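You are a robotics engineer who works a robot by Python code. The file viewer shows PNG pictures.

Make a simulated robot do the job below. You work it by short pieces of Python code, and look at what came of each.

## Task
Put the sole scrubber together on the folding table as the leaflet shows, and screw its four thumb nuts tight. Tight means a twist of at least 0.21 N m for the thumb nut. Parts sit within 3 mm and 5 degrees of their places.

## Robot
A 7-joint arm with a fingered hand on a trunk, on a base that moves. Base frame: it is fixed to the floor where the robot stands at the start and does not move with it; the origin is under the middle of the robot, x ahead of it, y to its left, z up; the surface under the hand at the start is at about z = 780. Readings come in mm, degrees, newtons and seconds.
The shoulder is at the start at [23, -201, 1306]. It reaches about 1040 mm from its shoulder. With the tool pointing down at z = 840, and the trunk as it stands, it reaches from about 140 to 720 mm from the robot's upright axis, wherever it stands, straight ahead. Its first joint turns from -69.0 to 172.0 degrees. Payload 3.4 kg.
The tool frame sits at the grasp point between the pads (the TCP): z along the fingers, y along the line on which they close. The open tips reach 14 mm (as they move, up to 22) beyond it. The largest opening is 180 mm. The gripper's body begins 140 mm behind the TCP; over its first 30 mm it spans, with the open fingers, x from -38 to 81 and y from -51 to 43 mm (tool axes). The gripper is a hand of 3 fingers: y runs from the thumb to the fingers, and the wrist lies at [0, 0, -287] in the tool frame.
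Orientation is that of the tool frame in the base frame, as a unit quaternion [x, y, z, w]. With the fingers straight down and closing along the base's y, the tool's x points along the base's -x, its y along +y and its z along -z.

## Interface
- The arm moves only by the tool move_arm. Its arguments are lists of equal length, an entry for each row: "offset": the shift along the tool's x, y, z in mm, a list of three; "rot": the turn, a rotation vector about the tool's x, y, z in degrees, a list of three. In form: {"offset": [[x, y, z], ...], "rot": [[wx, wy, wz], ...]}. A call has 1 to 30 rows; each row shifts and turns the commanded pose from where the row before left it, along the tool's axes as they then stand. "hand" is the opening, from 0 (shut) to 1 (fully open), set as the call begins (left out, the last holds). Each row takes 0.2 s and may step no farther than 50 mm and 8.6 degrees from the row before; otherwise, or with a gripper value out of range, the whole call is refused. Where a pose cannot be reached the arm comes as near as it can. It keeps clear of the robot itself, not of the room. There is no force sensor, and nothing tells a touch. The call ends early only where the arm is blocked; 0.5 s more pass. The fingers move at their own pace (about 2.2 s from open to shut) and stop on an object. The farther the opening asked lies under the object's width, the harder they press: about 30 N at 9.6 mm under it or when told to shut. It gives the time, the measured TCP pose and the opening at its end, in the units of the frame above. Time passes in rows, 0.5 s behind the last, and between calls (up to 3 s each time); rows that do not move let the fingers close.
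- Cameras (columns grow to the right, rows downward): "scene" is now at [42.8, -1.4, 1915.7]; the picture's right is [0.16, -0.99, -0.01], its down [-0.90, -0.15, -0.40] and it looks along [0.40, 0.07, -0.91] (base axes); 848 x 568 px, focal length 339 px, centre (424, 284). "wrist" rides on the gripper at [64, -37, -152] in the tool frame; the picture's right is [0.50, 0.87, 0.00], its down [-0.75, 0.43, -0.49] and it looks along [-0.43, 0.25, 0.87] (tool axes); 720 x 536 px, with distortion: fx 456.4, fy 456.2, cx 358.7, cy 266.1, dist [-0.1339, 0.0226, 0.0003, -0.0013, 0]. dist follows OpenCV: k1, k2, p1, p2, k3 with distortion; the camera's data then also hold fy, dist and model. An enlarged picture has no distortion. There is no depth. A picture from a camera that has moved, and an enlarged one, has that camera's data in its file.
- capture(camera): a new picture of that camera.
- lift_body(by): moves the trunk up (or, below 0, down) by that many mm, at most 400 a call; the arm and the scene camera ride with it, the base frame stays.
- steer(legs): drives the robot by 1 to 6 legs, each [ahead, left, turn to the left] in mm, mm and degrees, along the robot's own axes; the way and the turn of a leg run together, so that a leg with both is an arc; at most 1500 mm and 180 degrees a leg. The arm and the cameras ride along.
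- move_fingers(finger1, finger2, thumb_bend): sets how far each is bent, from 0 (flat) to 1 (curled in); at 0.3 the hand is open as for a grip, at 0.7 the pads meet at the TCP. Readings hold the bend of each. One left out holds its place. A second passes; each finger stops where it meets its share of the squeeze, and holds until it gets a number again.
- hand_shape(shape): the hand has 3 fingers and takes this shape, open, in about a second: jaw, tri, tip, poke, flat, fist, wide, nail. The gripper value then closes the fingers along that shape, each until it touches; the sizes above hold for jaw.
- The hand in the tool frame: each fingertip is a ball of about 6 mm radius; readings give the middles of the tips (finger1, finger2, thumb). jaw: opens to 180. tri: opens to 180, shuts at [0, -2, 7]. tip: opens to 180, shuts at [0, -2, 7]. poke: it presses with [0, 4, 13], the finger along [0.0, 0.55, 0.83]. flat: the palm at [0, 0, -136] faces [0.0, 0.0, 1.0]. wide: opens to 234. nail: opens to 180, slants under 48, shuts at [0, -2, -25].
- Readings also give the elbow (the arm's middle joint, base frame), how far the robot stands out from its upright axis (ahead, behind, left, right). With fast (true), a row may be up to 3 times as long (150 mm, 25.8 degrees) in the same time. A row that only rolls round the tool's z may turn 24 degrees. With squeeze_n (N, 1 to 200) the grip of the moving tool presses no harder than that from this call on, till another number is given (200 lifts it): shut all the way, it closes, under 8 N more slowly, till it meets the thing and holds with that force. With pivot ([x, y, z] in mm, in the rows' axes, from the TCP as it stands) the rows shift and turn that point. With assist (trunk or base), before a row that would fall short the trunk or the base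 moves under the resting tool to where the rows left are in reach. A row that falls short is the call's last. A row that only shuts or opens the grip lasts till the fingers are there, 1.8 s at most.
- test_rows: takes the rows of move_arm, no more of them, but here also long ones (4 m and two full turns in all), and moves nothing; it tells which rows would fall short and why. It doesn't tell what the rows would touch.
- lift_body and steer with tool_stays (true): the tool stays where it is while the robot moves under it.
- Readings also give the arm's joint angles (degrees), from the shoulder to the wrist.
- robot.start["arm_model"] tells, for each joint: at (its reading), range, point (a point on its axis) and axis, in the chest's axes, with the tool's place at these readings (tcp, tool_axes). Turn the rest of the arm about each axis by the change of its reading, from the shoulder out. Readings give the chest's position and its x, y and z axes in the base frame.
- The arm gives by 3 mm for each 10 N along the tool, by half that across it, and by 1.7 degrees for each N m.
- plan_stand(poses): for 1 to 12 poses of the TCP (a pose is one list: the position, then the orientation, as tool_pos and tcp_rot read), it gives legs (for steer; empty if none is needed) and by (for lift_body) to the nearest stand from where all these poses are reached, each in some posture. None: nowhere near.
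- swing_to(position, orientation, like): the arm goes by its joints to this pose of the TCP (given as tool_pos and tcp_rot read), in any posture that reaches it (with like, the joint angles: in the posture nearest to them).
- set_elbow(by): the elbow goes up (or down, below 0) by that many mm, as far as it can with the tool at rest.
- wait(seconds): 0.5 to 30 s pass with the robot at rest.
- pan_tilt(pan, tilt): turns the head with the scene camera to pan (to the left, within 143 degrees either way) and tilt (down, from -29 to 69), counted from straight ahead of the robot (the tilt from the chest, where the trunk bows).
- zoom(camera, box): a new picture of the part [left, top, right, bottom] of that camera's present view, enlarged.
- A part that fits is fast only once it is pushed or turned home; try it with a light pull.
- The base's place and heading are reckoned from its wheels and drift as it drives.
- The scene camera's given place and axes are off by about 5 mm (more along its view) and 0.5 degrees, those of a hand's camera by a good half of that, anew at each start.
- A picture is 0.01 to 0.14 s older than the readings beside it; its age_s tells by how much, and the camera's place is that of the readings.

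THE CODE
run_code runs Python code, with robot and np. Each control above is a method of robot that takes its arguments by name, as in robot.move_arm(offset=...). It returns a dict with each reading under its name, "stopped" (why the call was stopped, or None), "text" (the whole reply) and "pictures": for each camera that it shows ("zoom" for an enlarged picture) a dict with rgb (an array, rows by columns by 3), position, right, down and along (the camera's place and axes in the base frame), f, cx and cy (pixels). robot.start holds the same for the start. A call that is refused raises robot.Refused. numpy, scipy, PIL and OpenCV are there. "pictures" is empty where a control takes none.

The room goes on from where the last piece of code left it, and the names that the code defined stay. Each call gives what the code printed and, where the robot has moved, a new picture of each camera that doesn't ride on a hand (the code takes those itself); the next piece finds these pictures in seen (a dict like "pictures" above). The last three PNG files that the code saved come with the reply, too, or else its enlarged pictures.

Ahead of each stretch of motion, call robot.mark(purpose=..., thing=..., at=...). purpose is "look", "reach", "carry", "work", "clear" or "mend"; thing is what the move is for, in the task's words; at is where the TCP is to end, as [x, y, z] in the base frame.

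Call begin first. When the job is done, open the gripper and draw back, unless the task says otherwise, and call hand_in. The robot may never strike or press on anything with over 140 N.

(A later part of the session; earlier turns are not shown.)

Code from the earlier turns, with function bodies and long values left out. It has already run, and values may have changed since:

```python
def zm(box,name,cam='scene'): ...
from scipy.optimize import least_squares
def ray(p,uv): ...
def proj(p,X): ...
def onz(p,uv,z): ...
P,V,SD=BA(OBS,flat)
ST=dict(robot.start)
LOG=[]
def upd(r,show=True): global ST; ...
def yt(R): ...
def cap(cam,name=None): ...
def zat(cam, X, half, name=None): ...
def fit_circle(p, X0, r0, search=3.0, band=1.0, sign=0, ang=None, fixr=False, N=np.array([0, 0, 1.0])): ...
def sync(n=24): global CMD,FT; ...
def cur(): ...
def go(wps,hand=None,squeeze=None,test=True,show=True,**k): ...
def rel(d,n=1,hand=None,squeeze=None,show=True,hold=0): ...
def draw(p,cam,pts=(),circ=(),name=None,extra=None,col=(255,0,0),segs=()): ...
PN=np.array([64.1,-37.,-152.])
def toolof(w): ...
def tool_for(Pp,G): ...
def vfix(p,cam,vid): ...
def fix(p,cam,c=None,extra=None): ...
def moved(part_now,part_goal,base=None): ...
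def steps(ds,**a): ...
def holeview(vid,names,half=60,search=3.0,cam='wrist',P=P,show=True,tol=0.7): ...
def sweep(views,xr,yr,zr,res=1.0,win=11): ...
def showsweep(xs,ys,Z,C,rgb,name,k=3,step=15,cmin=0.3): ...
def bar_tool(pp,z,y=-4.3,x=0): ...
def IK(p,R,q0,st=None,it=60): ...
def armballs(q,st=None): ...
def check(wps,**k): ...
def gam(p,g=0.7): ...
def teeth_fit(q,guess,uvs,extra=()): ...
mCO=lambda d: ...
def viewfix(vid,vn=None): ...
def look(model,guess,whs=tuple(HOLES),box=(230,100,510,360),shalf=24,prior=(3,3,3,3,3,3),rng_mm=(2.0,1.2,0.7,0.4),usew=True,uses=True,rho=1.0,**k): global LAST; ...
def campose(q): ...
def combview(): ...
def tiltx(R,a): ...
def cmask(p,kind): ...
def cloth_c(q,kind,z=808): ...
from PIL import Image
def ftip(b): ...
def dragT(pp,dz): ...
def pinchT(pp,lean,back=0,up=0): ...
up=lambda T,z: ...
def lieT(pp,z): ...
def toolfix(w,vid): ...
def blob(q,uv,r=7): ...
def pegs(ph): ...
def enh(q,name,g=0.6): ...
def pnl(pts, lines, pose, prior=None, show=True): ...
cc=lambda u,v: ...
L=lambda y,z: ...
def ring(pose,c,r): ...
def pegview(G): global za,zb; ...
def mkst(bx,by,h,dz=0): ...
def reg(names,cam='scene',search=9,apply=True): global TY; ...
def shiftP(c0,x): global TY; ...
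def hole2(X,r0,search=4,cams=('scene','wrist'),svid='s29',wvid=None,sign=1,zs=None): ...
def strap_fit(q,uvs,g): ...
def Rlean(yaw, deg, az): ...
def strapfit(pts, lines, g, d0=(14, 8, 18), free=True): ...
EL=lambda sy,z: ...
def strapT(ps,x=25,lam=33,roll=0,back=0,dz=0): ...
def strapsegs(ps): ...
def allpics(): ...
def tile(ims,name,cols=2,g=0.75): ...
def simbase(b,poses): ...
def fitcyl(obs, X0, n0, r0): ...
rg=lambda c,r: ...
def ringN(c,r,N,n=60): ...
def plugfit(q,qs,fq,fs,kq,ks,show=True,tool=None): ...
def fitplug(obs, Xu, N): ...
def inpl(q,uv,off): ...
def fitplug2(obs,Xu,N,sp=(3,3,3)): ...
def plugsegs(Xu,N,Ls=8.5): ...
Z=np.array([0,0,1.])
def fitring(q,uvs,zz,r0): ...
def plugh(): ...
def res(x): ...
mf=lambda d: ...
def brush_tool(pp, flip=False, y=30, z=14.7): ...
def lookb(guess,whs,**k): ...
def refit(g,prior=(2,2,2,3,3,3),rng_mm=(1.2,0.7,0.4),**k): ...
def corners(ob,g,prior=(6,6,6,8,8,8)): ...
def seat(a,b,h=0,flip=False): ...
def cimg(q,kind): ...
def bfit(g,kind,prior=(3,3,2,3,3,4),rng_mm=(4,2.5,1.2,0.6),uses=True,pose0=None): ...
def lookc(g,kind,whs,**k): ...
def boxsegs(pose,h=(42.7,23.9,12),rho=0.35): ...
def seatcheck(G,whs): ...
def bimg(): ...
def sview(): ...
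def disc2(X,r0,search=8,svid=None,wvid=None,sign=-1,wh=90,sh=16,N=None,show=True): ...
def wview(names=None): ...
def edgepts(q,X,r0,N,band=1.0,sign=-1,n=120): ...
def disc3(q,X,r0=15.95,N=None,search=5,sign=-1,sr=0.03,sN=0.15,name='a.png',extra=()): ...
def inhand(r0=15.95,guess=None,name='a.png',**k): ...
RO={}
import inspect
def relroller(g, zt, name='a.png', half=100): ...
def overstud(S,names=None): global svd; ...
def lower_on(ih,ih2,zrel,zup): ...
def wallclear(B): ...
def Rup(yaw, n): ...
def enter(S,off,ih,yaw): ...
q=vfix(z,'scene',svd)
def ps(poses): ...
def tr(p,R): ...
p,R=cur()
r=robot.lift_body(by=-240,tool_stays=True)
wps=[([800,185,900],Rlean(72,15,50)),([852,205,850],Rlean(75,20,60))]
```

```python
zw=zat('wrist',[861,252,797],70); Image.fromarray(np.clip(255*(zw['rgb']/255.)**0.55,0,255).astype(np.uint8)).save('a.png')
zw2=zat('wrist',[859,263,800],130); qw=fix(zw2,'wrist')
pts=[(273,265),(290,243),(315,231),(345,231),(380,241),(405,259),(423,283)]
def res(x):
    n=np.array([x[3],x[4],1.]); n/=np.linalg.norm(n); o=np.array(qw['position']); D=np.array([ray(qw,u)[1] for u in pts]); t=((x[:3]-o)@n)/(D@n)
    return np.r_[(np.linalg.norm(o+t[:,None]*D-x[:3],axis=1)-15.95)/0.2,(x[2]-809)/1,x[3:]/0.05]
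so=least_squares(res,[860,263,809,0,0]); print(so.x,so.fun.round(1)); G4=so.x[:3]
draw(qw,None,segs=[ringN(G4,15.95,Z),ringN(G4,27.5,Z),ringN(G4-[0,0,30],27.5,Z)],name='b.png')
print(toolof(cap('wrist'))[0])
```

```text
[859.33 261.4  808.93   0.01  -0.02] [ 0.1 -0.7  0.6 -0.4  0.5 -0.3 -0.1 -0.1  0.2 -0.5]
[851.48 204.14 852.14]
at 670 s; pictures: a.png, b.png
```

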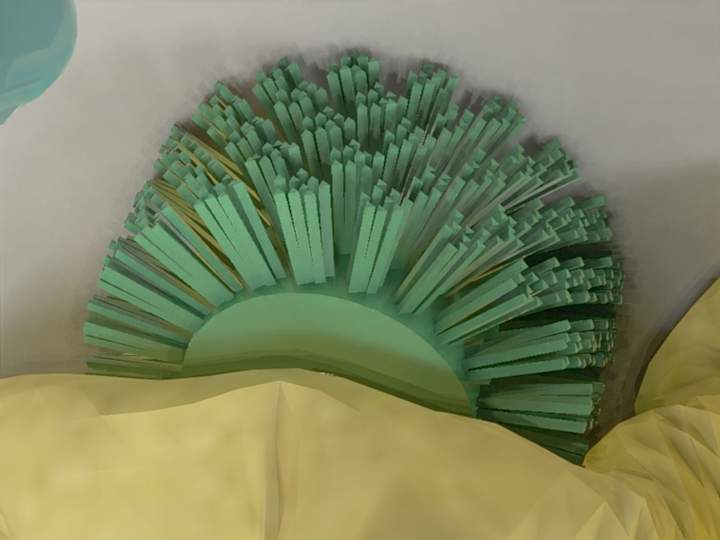

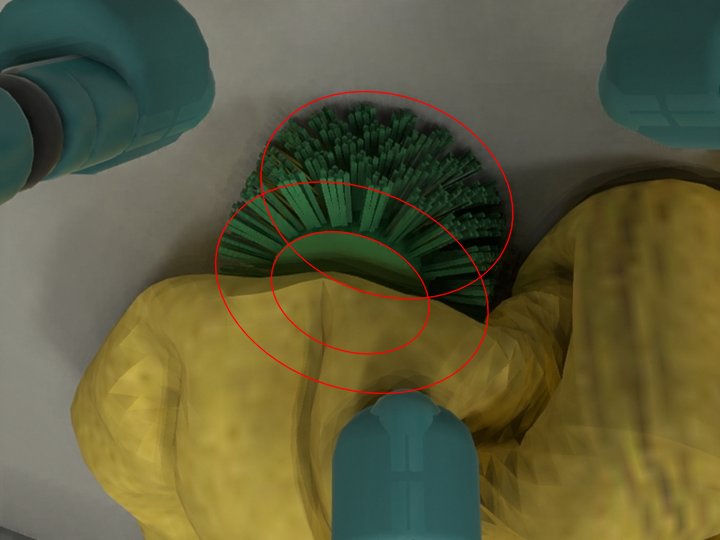

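```python
z=zat('scene',[820,40,860],70,'a.png'); svd=sview(); q=vfix(z,'scene',svd)
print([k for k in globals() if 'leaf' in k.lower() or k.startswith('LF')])
Image.fromarray(z['rgb']).save('a.png')
```

```text
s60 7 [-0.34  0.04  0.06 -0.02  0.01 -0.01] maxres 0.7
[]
at 670 s; pictures: a.png
```

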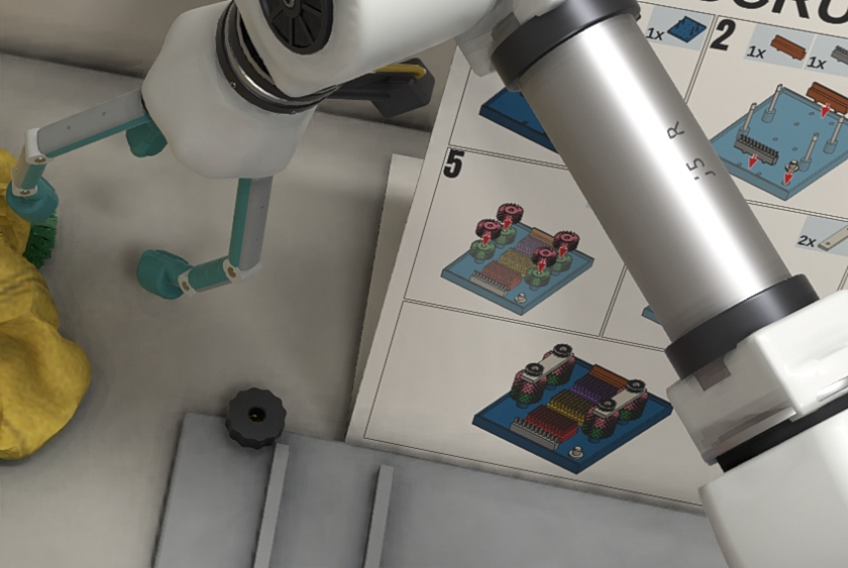

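```python
a=onz(q,(346,442),783); b=onz(q,(392,155),781); print(a,b)
d=(b-a); d[2]=0; d/=np.linalg.norm(d); n=np.array([-d[1],d[0],0]); print(d)
def onpl(q,uv,p0,n):
    o,dd=ray(q,uv); o=np.array(o); return o+dd*((p0-o)@n)/(dd@n)
print([onpl(q,u,a,n) for u in [(400,250),(425,155),(456,45)]])
ecam=np.array([0.866,-0.5,0])
def pinchpose(C,yaw,lean,line=22.5,dz=4.5):
    R=Rlean(yaw,lean,yaw+30); return np.array(C)-R.apply(line*ecam+[0,0,dz]),R
u102=np.array([np.cos(np.radians(102)),np.sin(np.radians(102)),0])
Cp=np.r_[G4[:2]+[0.5,0.9],793.2]+3*u102
pp,Rp=pinchpose(Cp,72,22); print(pp,'cam',pp+Rp.apply([72,-42,-162]))
pa=pp-40*u102+[0,0,12]; print(pa+Rp.apply([72,-42,-162]))
check([(pa,Rp),(pp,Rp)],blend=15)
print([ (l['bend'],l['fingertips']) for l in LOG if min(l['bend'])<0.3][:4])
```

```text
[761.57  62.14 783.  ] [950.91  51.62 781.  ]
[ 1.   -0.06  0.  ]
[array([820.23,  58.88, 889.15]), array([850.84,  57.18, 929.99]), array([879.03,  55.61, 982.02])]
[855.21 283.99 805.8 ] cam [884.27 149.11 924.78]
[892.58 109.98 936.78]
rows 6 q end [  76.    3.  -57.   33. -105.   85.   41.] err 0.1 clear {'right': (559, 'elbow'), 'left': (165, 'hand'), 'far': (15, 'wrist'), 'table': (119, 'cam')} | every row is in reach
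[([0.56, 0.56, 0.07], [[32.3, 18.4, 7.5], [-33.0, 18.9, 8.0], [0.0, -132.4, -11.1]]), ([0.57, 0.56, 0.06], [[31.8, 17.7, 6.2], [-33.0, 18.9, 8.0], [0.1, -134.0, -13.4]]), ([0.68, 0.68, 0.06], [[12.5, 2.6, 5.7], [-10.6, 2.0, 6.1], [0.1, -134.0, -13.4]]), ([0.68, 0.68, 0.06], [[11.5, 2.0, 6.7], [-10.6, 2.0, 6.1], [0.1, -134.0, -13.4]])]
at 670 s; pictures: scene
```

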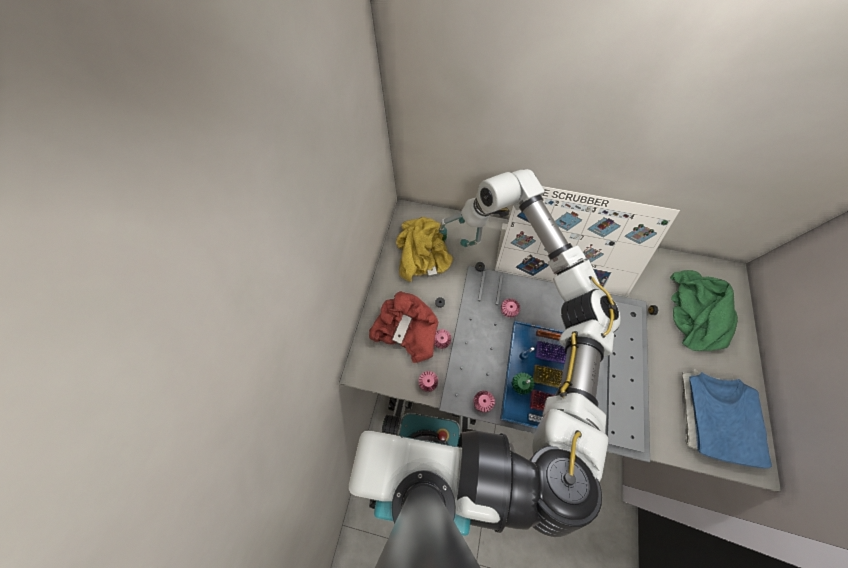

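```python
def uaz(a): return np.array([np.cos(np.radians(a)),np.sin(np.radians(a)),0])
def pinchpose(C,R,line=22.5,dz=4.5): return np.array(C)-R.apply(line*ecam+[0,0,dz])
Rp=Rlean(64,22,88); Cp=np.r_[G4[:2]+[0.5,0.9],794.5]+3*uaz(94); pp=pinchpose(Cp,Rp)
pa=pp-38*uaz(94)+[0,0,8]
wps=[(pa,Rp),(pp,Rp)]; check(wps,blend=12)
robot.mark(purpose='reach',thing='green roller',at=pp.round(1).tolist())
upd(robot.move_fingers(finger1=0.52,finger2=0.3,thumb_bend=0.52))
go(wps,blend=12,v=25)
w=cap('wrist','a.png'); zw=zat('wrist',[859,263,800],170,'b.png'); z=zat('scene',[850,265,800],35,'c.png')
```

```text
rows 6 q end [  73.    7.  -57.   44. -107.   82.   54.] err 0.1 clear {'right': (556, 'elbow'), 'left': (167, 'hand'), 'far': (34, 'wrist'), 'table': (121, 'cam')} | every row is in reach
t 671.9 stop None pos [852.4, 204.9, 851.9] yaw/tilt (74.81, [17.33, -9.95, 0.0]) gap 66.1 bend [0.52, 0.3, 0.52] 
  tips [[39.9, 23.2, 7.2], [-83.0, 48.2, 7.2], [0.4, -46.9, 7.2]] 
  q [73.4, 21.3, -58.9, 66.7, -110.5, 83.1, 52.7] elb [542.9, -119.4, 1057.8] base [148.8, 194.5, -0.1] chest [177.4, 190.8, 1179.1]
t 673.7 stop None pos [857.9, 283.3, 807.3] yaw/tilt (64.11, [21.87, -0.59, 0.0]) gap 66.1 bend [0.52, 0.3, 0.52] 
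  tips [[39.9, 23.2, 7.2], [-83.0, 48.2, 7.2], [0.4, -46.9, 7.2]] 
  q [73.8, 7.1, -57.7, 42.9, -106.8, 81.7, 54.1] elb [559.0, -28.3, 1056.1] base [148.8, 194.5, -0.1] chest [178.7, 189.9, 1178.7]
  cmd [857.93 284.42 807.05] (64.0, [21.99, -0.77, 0.0]) meas-cmd [-0.03 -1.12  0.25] [-0.12  0.13  0.13]
at 675 s; pictures: scene, a.png, b.png, c.png
```

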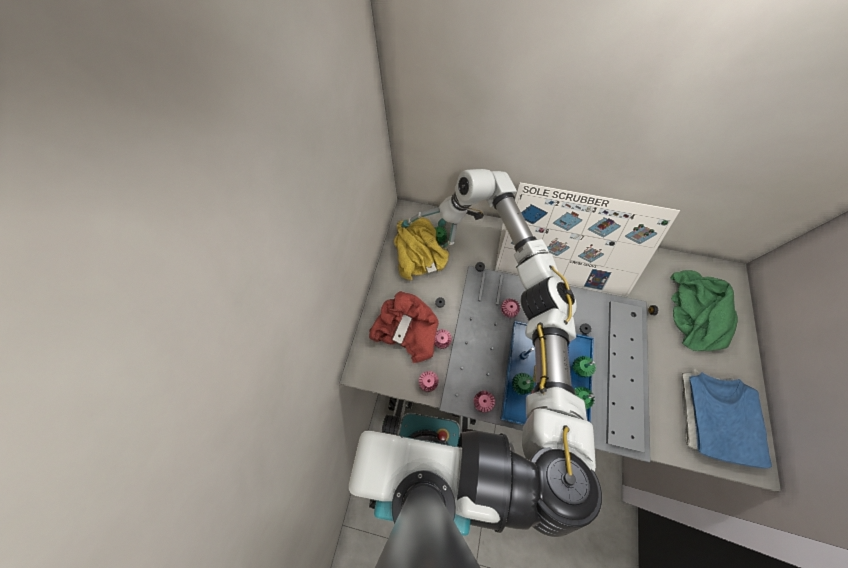

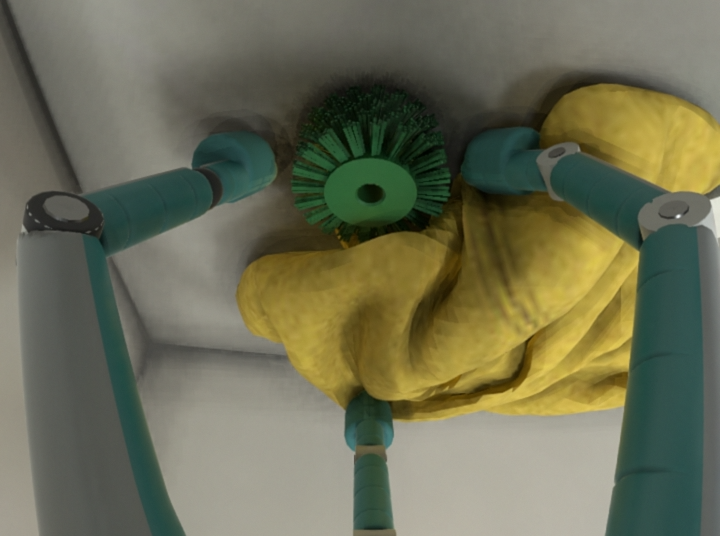

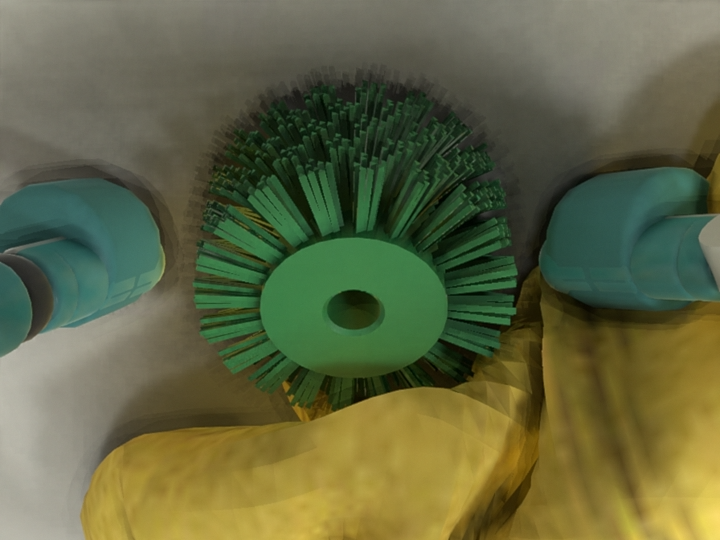

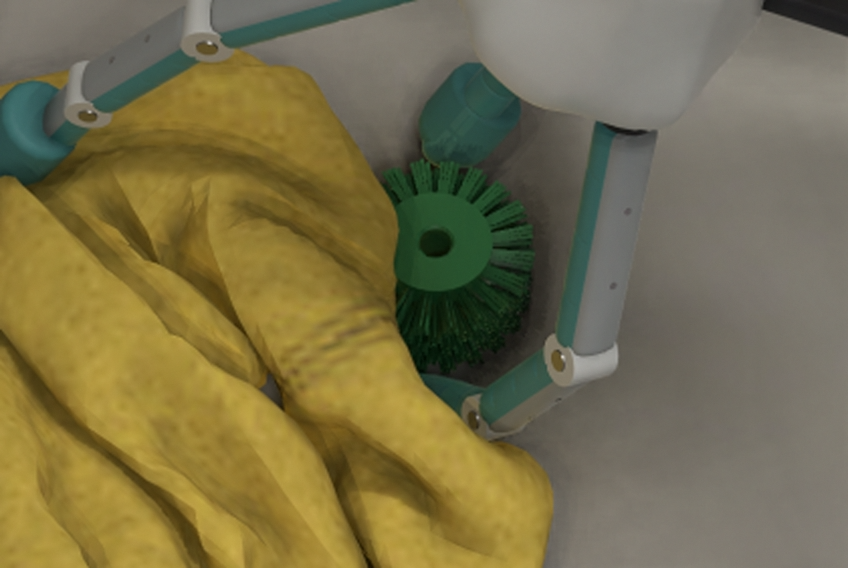

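```python
upd(robot.move_fingers(finger1=0.62,thumb_bend=0.62))
robot.mark(purpose='work',thing='green roller',at=(pp+[-3,-40,5]).round(1).tolist())
go([(pp+[-3,-40,5],Rp)],v=15)
w=cap('wrist','a.png'); zw=zat('wrist',[857,235,800],170,'b.png'); z=zat('scene',[830,275,800],45,'c.png')
```

```text
t 679.7 stop None pos [857.8, 283.5, 807.5] yaw/tilt (64.11, [21.87, -0.59, 0.0]) gap 45.3 bend [0.57, 0.3, 0.6] 
  tips [[29.2, 21.3, 8.6], [-83.0, 48.2, 7.2], [-0.1, -32.2, 9.3]] 
  q [73.7, 7.1, -57.7, 43.0, -106.8, 81.7, 54.1] elb [559.0, -28.3, 1056.1] base [148.8, 194.5, -0.1] chest [178.6, 189.9, 1178.7]
t 681.3 stop None pos [856.1, 244.6, 811.7] yaw/tilt (64.11, [21.87, -0.59, 0.0]) gap 45.3 bend [0.57, 0.3, 0.6] 
  tips [[29.2, 21.3, 8.6], [-83.0, 48.2, 7.2], [-0.1, -32.2, 9.3]] 
  q [72.8, 12.3, -57.3, 48.2, -105.5, 83.3, 54.0] elb [556.3, -61.9, 1052.7] base [148.8, 194.5, -0.1] chest [178.8, 189.8, 1178.7]
  cmd [854.93 244.42 812.05] (64.0, [21.99, -0.77, 0.0]) meas-cmd [ 1.17  0.18 -0.35] [-0.12  0.13  0.13]
at 681 s; pictures: scene, a.png, b.png, c.png
```

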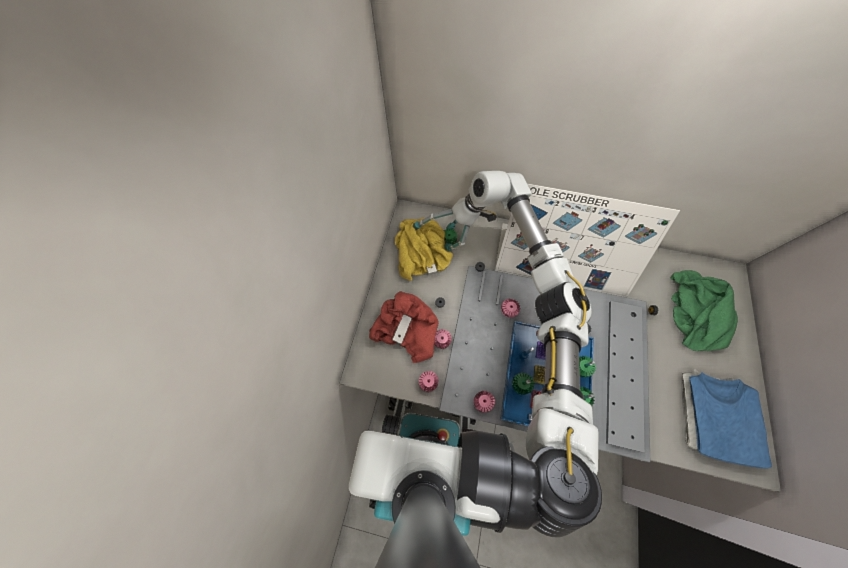

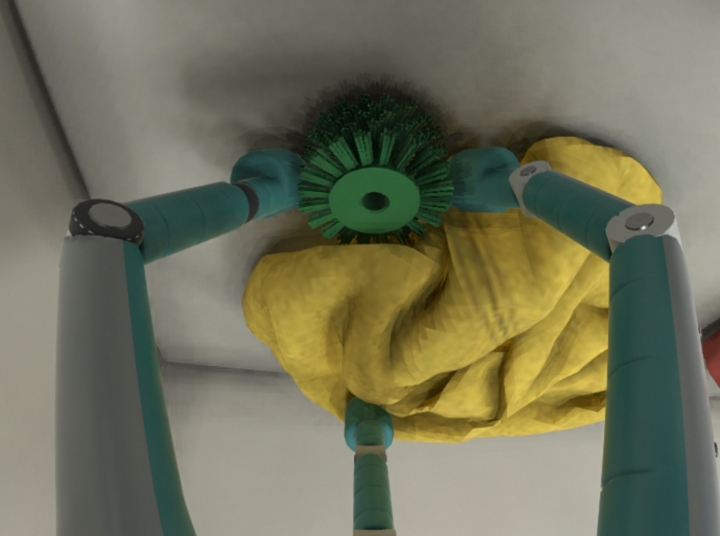

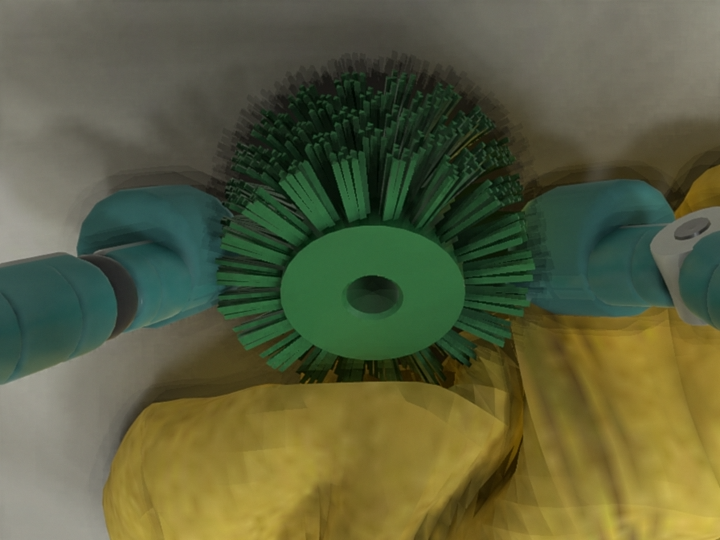

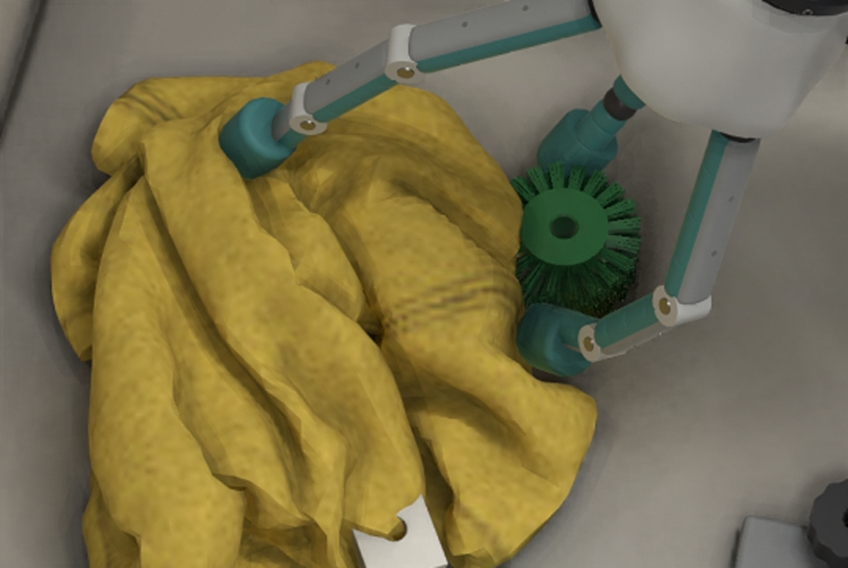

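```python
p,R=cur()
robot.mark(purpose='work',thing='green roller',at=(p+[-10,5,80]).round(1).tolist())
go([(p+[-10,5,80],Rlean(64,16,88))],v=20)
w=cap('wrist','a.png'); zw=zat('wrist',[845,245,860],170,'b.png'); z=zat('scene',[830,275,830],45,'c.png')
```

```text
t 683.2 stop None pos [845.6, 249.5, 891.5] yaw/tilt (63.91, [16.1, -0.39, 0.0]) gap 45.3 bend [0.57, 0.3, 0.6] 
  tips [[29.2, 21.3, 8.6], [-83.0, 48.2, 7.2], [-0.1, -32.2, 9.3]] 
  q [80.6, 11.0, -59.3, 51.4, -106.0, 92.1, 61.4] elb [570.5, -52.2, 1102.5] base [148.8, 194.5, -0.1] chest [178.7, 189.9, 1178.7]
  cmd [844.93 249.42 892.05] (64.0, [15.99, -0.56, 0.0]) meas-cmd [ 0.67  0.08 -0.55] [ 0.11  0.19 -0.06]
at 683 s; pictures: scene, a.png, b.png, c.png
```

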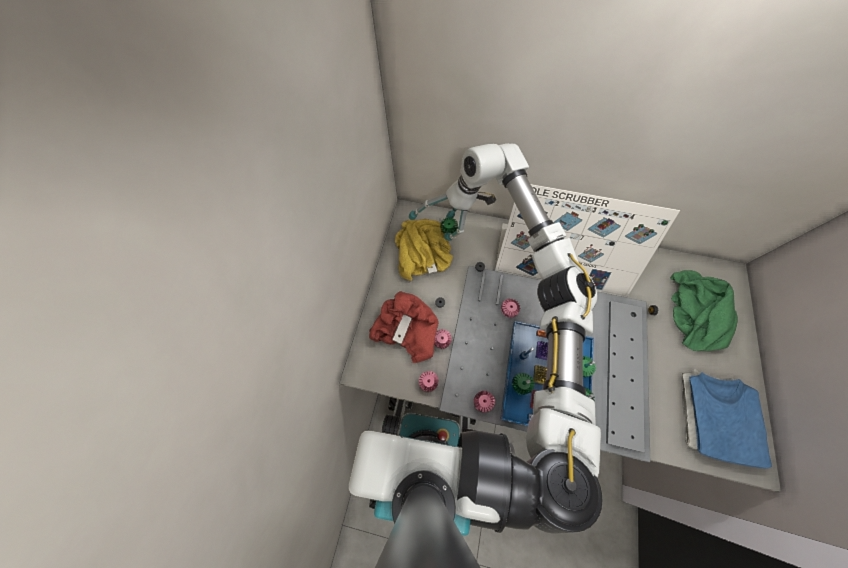

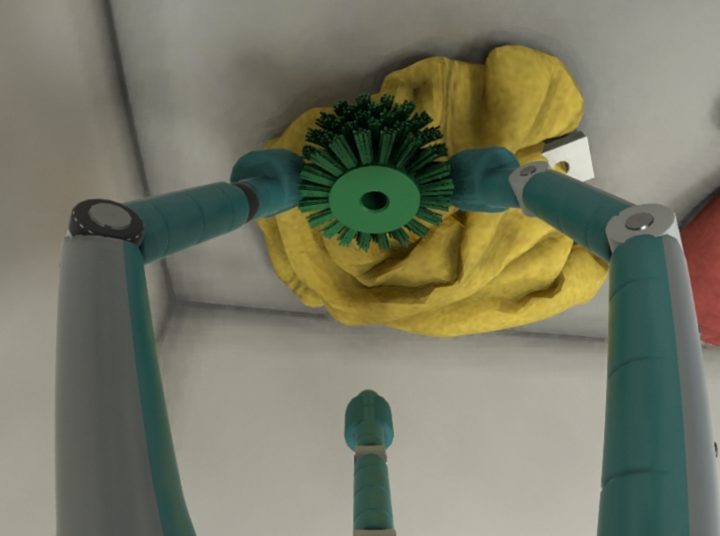

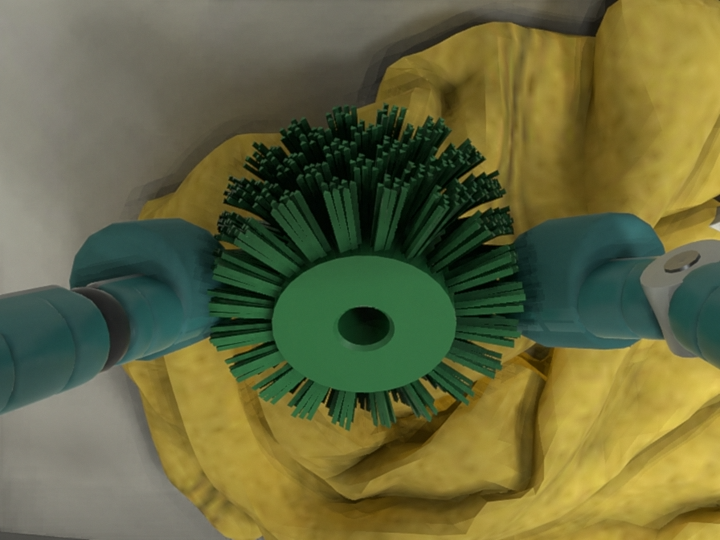

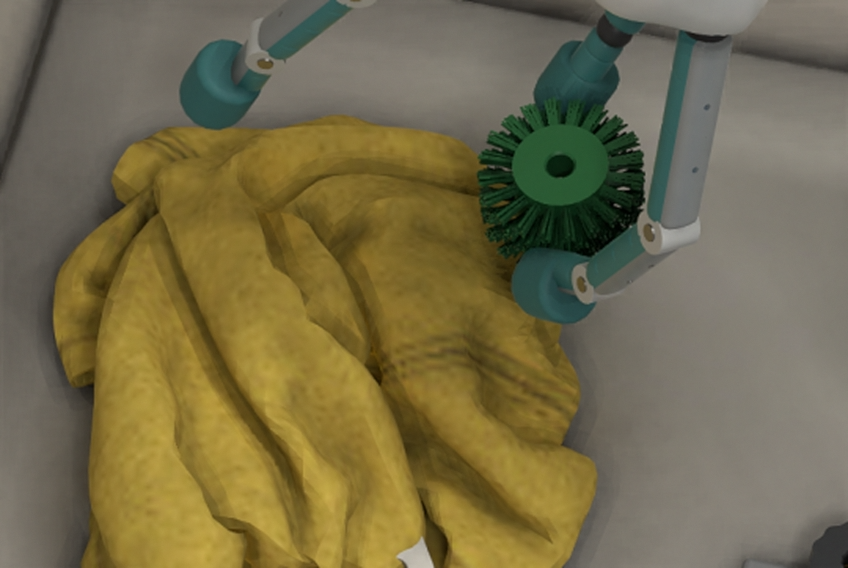

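```python
z=zm([380,140,520,260],'a.png','wrist'); Image.fromarray(np.clip(255*(z['rgb']/255.)**0.6,0,255).astype(np.uint8)).save('a.png')
z=zat('scene',[822,232,860],14); Image.fromarray(np.clip(255*(z['rgb']/255.)**0.6,0,255).astype(np.uint8)).save('b.png')
p,R=cur(); zw=zat('wrist',p+R.apply(22*ecam),90); q_=fix(zw,'wrist'); g=onz(q_,proj(q_,p+R.apply(20*ecam+[0,0,-8])),p[2]+0)
w_=cap('wrist'); pT,RT=toolof(w_); qq=fix(w_,'wrist'); o,d=ray(qq,(375,200)); g=np.array(o)+d*15.95*456/46.5
X3,N3,n_,e_=disc3(q_,g,N=np.array([0,0.1,1])/1.005,name='c.png',sN=0.3); print(X3,N3,n_,e_); ih=(RT.inv().apply(X3-pT),RT.inv().apply(N3)); print(ih)
```

```text
[844.78 232.89 892.17] [-0.    0.09  1.  ] 117 0.019109046967086485
(array([14.28, -6.8 , -4.88]), array([-0.33,  0.15, -0.93]))
at 683 s; pictures: a.png, b.png, c.png
```

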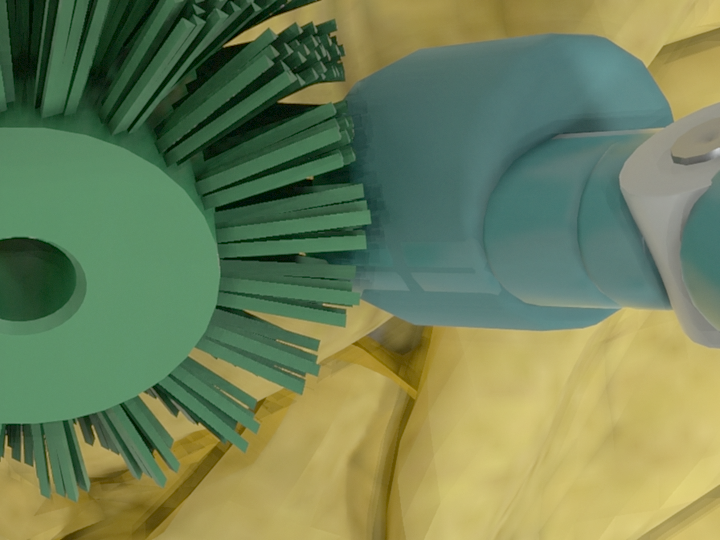

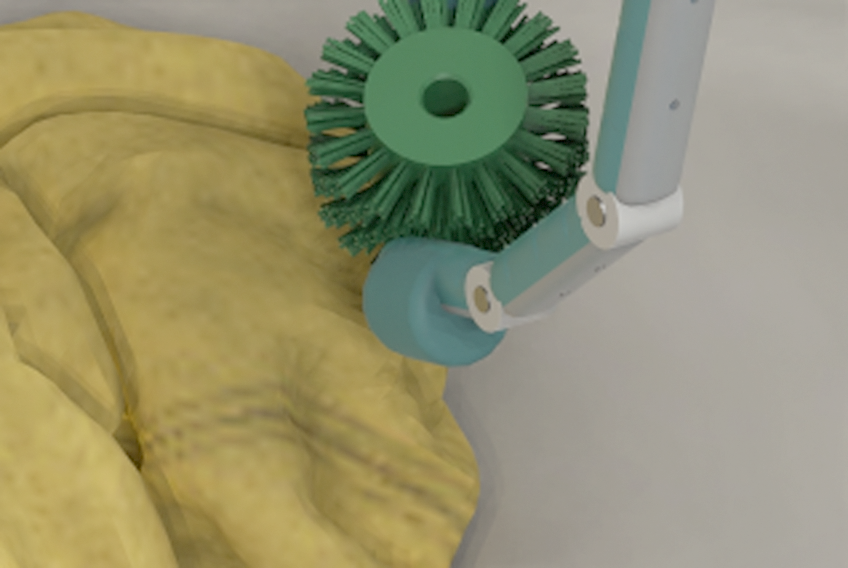

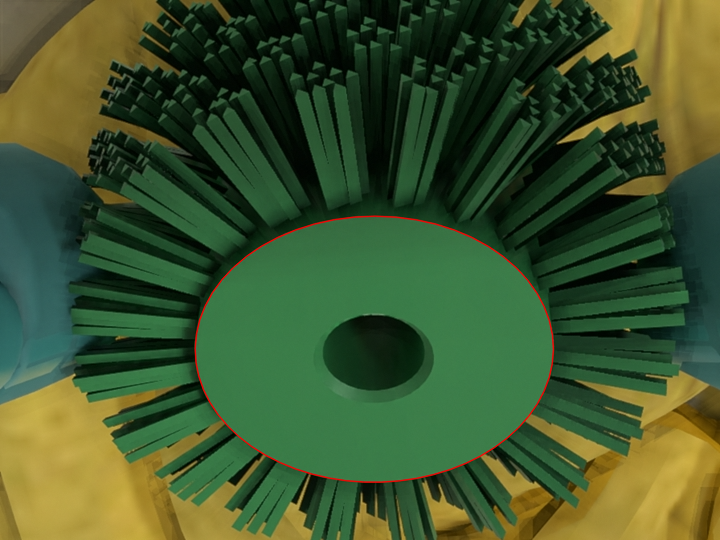

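```python
S=P['stFL']; p,R=cur()
for yaw in (88,30):
    Rs=Rup(yaw,ih[1]); pe=S+[0,0,9]-Rs.apply(ih[0]-30*ih[1]); print(pe,yt(Rs))
    wps=[(p+[-40,-20,50],R),(pe+[70,55,22],Rs),(pe,Rs)]
    check(wps,blend=25); check(wps+[(pe-[0,0,85],Rs)],blend=25)
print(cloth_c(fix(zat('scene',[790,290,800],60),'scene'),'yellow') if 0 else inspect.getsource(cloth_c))
```

```text
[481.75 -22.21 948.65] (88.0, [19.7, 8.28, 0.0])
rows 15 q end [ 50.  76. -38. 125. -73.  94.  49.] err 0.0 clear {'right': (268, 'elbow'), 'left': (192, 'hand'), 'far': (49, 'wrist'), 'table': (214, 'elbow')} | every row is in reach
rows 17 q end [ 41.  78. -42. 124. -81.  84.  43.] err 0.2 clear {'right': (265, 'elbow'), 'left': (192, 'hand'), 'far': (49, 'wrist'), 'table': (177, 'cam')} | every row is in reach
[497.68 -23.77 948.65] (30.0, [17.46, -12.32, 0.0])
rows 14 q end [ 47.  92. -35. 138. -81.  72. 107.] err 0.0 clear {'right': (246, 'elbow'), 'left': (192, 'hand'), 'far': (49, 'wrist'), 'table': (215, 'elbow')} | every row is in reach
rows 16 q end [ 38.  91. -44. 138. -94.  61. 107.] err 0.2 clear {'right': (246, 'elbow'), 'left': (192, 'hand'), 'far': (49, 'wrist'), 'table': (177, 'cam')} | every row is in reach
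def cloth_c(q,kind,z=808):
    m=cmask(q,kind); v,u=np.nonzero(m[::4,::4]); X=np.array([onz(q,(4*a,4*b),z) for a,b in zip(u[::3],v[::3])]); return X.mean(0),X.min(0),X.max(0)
at 683 s; pictures: scene
```

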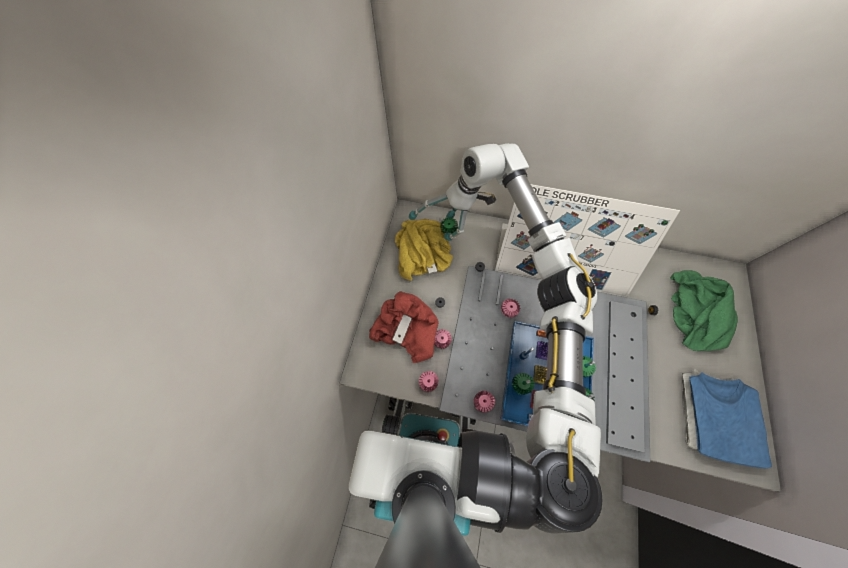

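```python
Rs=Rup(88,ih[1]); pe=S+[0,0,9]-Rs.apply(ih[0]-30*ih[1]); wps=[(p+[-40,-20,50],R),(pe+[70,55,22],Rs),(pe,Rs)]
robot.mark(purpose='carry',thing='green roller',at=(pe-[0,0,82]).round(1).tolist())
go(wps,blend=25,v=35)
def inhand2(ih,name='a.png',search=5):
    w_=cap('wrist'); pT,RT=toolof(w_); g=pT+RT.apply(ih[0]); zw=zat('wrist',g,90); q_=fix(zw,'wrist'); pT=np.array(zw['position'])-RT.apply(PN)
    X,N,n_,e_=disc3(q_,g,15.95,N=RT.apply(ih[1]),name=name,search=search); return RT.inv().apply(X-pT),RT.inv().apply(N),e_
def overstud(S,ih0=None,names=None):
    global svd
    ih=inhand2(ih0,name=None) if ih0 is not None else inhand(name=None); w_=cap('wrist','c.png'); pT,RT=toolof(w_); X=pT+RT.apply(ih[0])
    svd=sview(); wv=wview(names); qw=vfix(zat('wrist',X,110),'wrist',wv); X3,N3,n_,e_=disc3(qw,X,N=RT.apply(ih[1]),name='a.png',extra=[ringN(S,4,Z)])
    off=X3-30*N3-S; print('inhand',ih,'\n top',X3,N3,'bottom-stud',off,' top-stud',X3-S)
    qs=vfix(zat('scene',X3,18),'scene',svd); draw(qs,None,segs=[ringN(X3,15.95,N3),ringN(S,4,Z)],name='b.png')
    c=fit_circle(qs,X3,15.95,3,sign=-1,N=N3); print(' scene-wrist',c[0]-X3,c[1:])
    return off,ih
off,ih=overstud(S,ih)
```

```text
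t 687.0 stop None pos [480.2, -22.3, 948.2] yaw/tilt (87.94, [19.96, 8.2, 0.0]) gap 45.1 bend [0.57, 0.3, 0.6] 
  tips [[29.2, 21.3, 8.6], [-83.0, 48.2, 7.2], [-0.1, -32.2, 9.3]] 
  q [55.1, 76.7, -42.2, 124.8, -72.5, 93.5, 49.4] elb [296.4, -376.7, 1123.9] base [148.7, 194.5, -0.1] chest [175.1, 188.3, 1177.7]
  cmd [481.75 -22.21 948.65] (88.0, [19.7, 8.28, 0.0]) meas-cmd [-1.55 -0.09 -0.45] [ 0.25 -0.05 -0.09]
s61 8 [-0.56 -0.08 -0.27 -0.01  0.01 -0.01] maxres 1.8
w62 no holes
inhand (array([14.61, -7.  , -4.89]), array([-0.32,  0.15, -0.94]), 0.017232577952612793) 
 top [487.37 -38.28 947.9 ] [ 0.   -0.02  1.  ] bottom-stud [-1.03 -0.31  9.47]  top-stud [-0.94 -0.91 39.47]
 scene-wrist [-0.02  0.39  0.01] (np.float64(15.985659194873286), 0.028605680418087975, 0.9861111111111112)
at 687 s; pictures: scene, c.png, a.png, b.png
```

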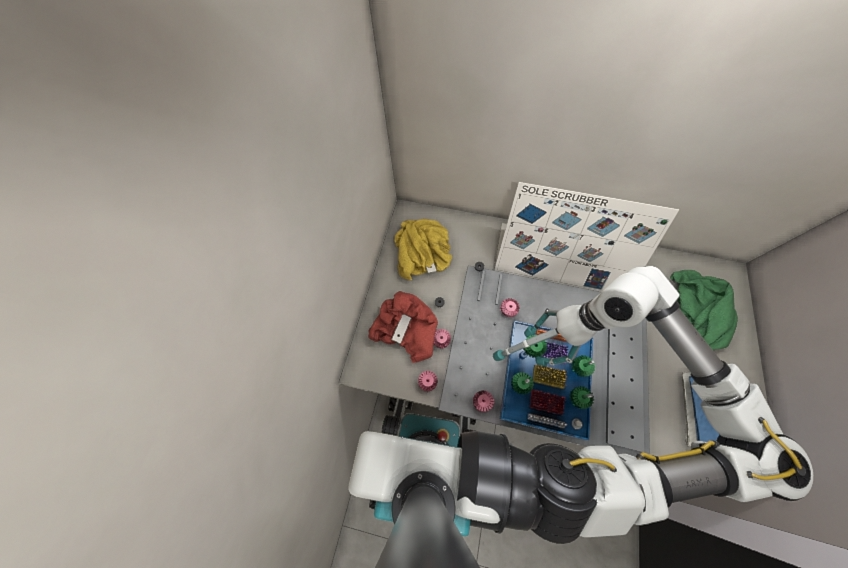

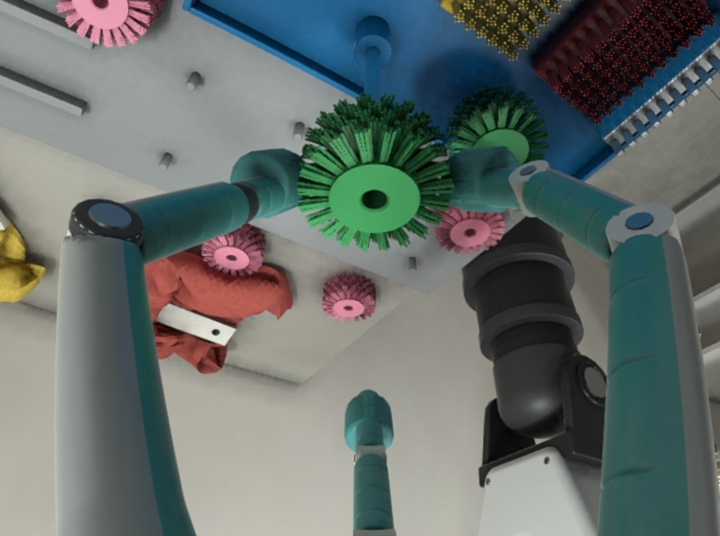

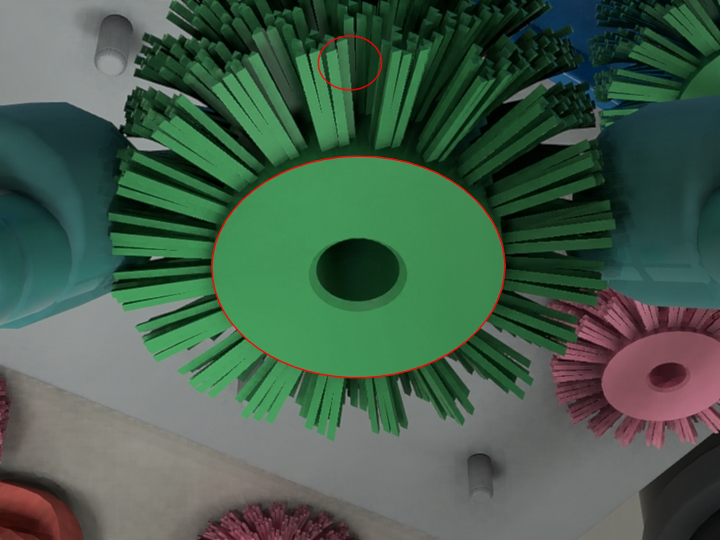

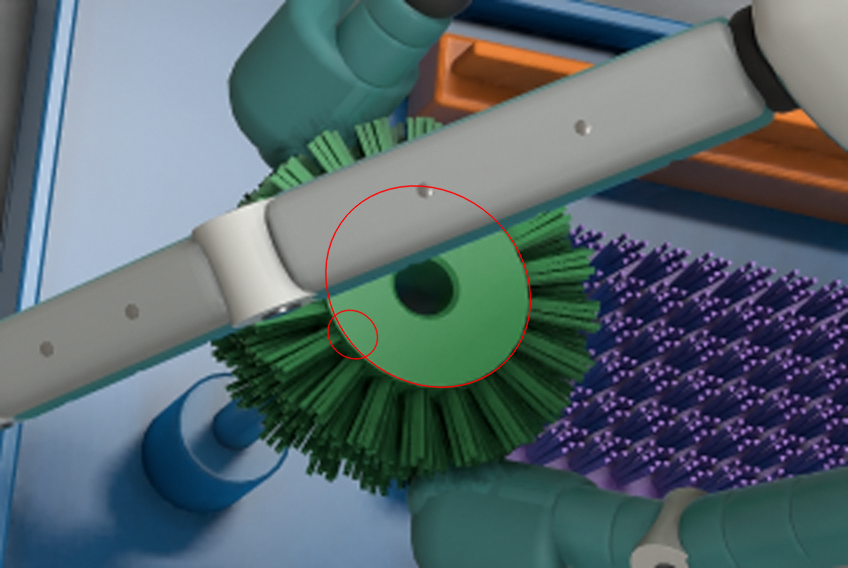

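```python
def enter(S,off,ih,yaw):
    p,R=cur(); b=ih[0]-30*ih[1]; B=p+R.apply(b)-np.array([off[0],off[1],0]); R2=Rup(yaw,ih[1]); dz=off[2]
    go([(B-R2.apply(b)+[0,0,-(dz-4)],R2),(B-R2.apply(b)+[0,0,-dz-8],R2)],v=6,w=2,blend=2,vend=0.8)
    ih2=inhand2(ih); print(ih2); return ih2
def lower_on(ih,ih2,zrel):
    assert abs((ih2[0]-ih[0])@ih[1])<0.8 and np.linalg.norm(ih2[1]-ih[1])<0.04
    p,R=cur(); go([([p[0],p[1],zrel],R)],v=22,vend=0.2); print(inhand2(ih2))
off=off+[0,0.2,0]
ih2=enter(S,off,ih,88); lower_on(ih,ih2,866.0); z=zat('scene',[S[0],S[1],860],30,'b.png')
```

```text
t 688.3 stop None pos [481.7, -22.8, 930.3] yaw/tilt (87.86, [18.64, 8.04, 0.0]) gap 45.1 bend [0.57, 0.3, 0.6] 
  tips [[29.2, 21.3, 8.6], [-83.0, 48.2, 7.2], [-0.1, -32.2, 9.3]] 
  q [53.8, 76.1, -43.3, 125.3, -75.2, 92.6, 49.5] elb [297.8, -376.8, 1119.5] base [148.8, 194.5, -0.1] chest [175.0, 188.3, 1177.7]
  cmd [482.61 -21.58 930.88] (88.0, [18.73, 7.97, 0.0]) meas-cmd [-0.91 -1.22 -0.58] [-0.11  0.12 -0.11]
(array([14.64, -7.02, -4.87]), array([-0.31,  0.15, -0.94]), 0.01783276270152001)
t 689.8 stop None pos [482.3, -22.0, 867.0] yaw/tilt (87.78, [18.66, 8.2, 0.0]) gap 45.1 bend [0.57, 0.3, 0.6] 
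  tips [[28.2, 19.6, 9.1], [-83.0, 48.2, 7.2], [-0.1, -32.2, 9.3]] 
  q [46.8, 76.9, -46.7, 124.6, -81.5, 85.3, 45.6] elb [284.8, -376.2, 1108.9] base [148.8, 194.5, -0.1] chest [175.0, 188.3, 1177.7]
  cmd [482.61 -21.58 866.  ] (88.0, [18.73, 7.97, 0.0]) meas-cmd [-0.31 -0.42  1.  ] [-0.1   0.29 -0.17]
(array([14.7 , -7.08, -4.83]), array([-0.31,  0.15, -0.94]), 0.016812203617909915)
at 690 s; pictures: scene, a.png, b.png
```

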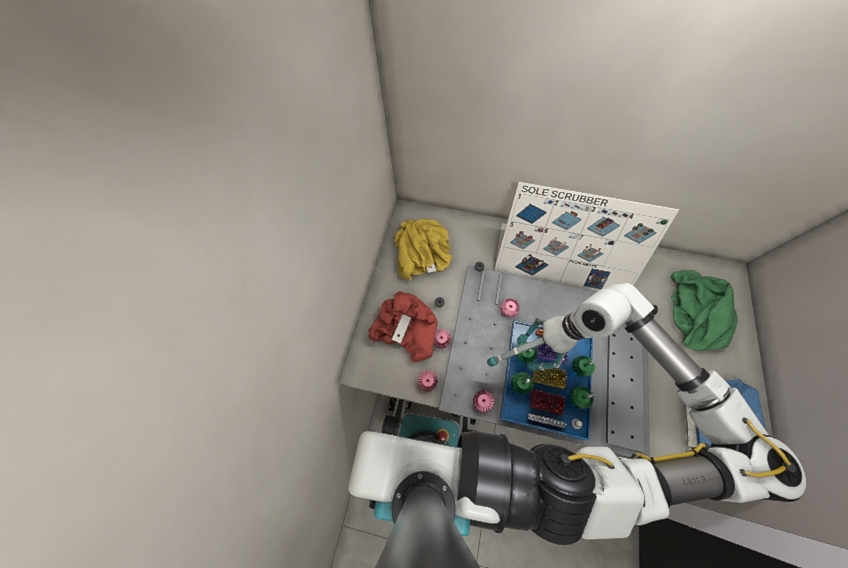

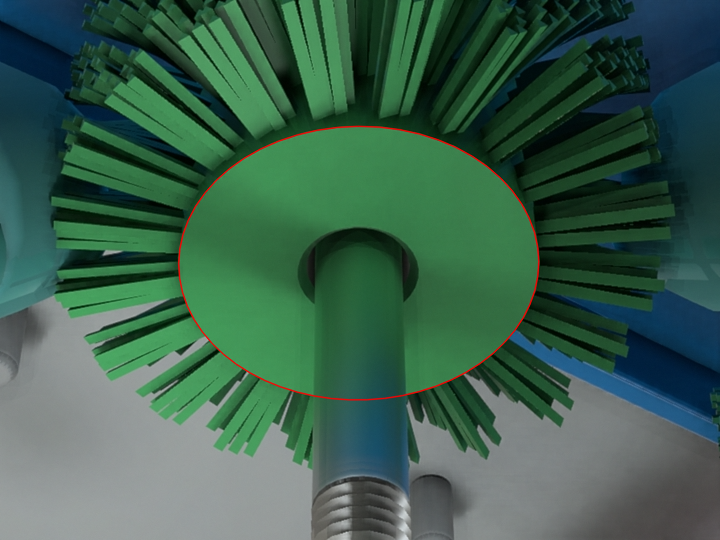

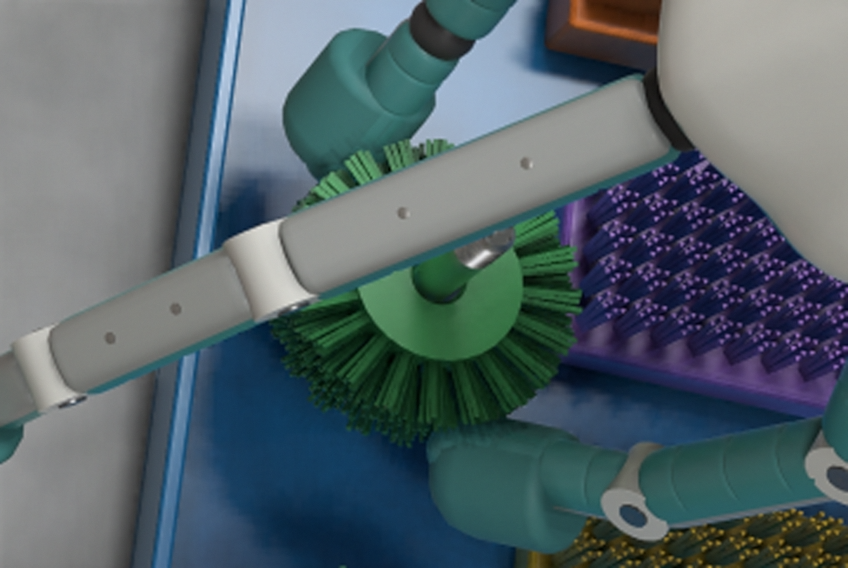

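```python
svd=sview()
RO['p4']=np.array([632,13,818.2])
for k in ('p1','p2','p3','p4'):
    q=vfix(zat('scene',RO[k],20),'scene',svd); c=fit_circle(q,RO[k],15.95,8,sign=-1); print(k,c); RO[k]=c[0]
    if k in('p3','p4'): draw(q,None,segs=[ringN(c[0],15.95,Z)],name='a.png' if k=='p3' else 'b.png')
z=zat('scene',[620,290,800],75,'c.png'); q=vfix(z,'scene',svd)
```

```text
s63 8 [-0.48  0.08  0.07 -0.01  0.   -0.01] maxres 0.6
p1 (array([346.76,  60.47, 818.2 ]), np.float64(15.9916820435432), 0.027264163641313545, 1.0)
p2 (array([375.04, 219.92, 810.7 ]), np.float64(15.918058802476851), 0.029206159929396777, 1.0)
p3 (array([502.89, 200.14, 810.7 ]), np.float64(15.920328668891955), 0.03043423843145191, 1.0)
p4 (array([631.37,   7.1 , 818.2 ]), np.float64(15.986337518705506), 0.03154939682309374, 1.0)
at 690 s; pictures: a.png, b.png, c.png
```

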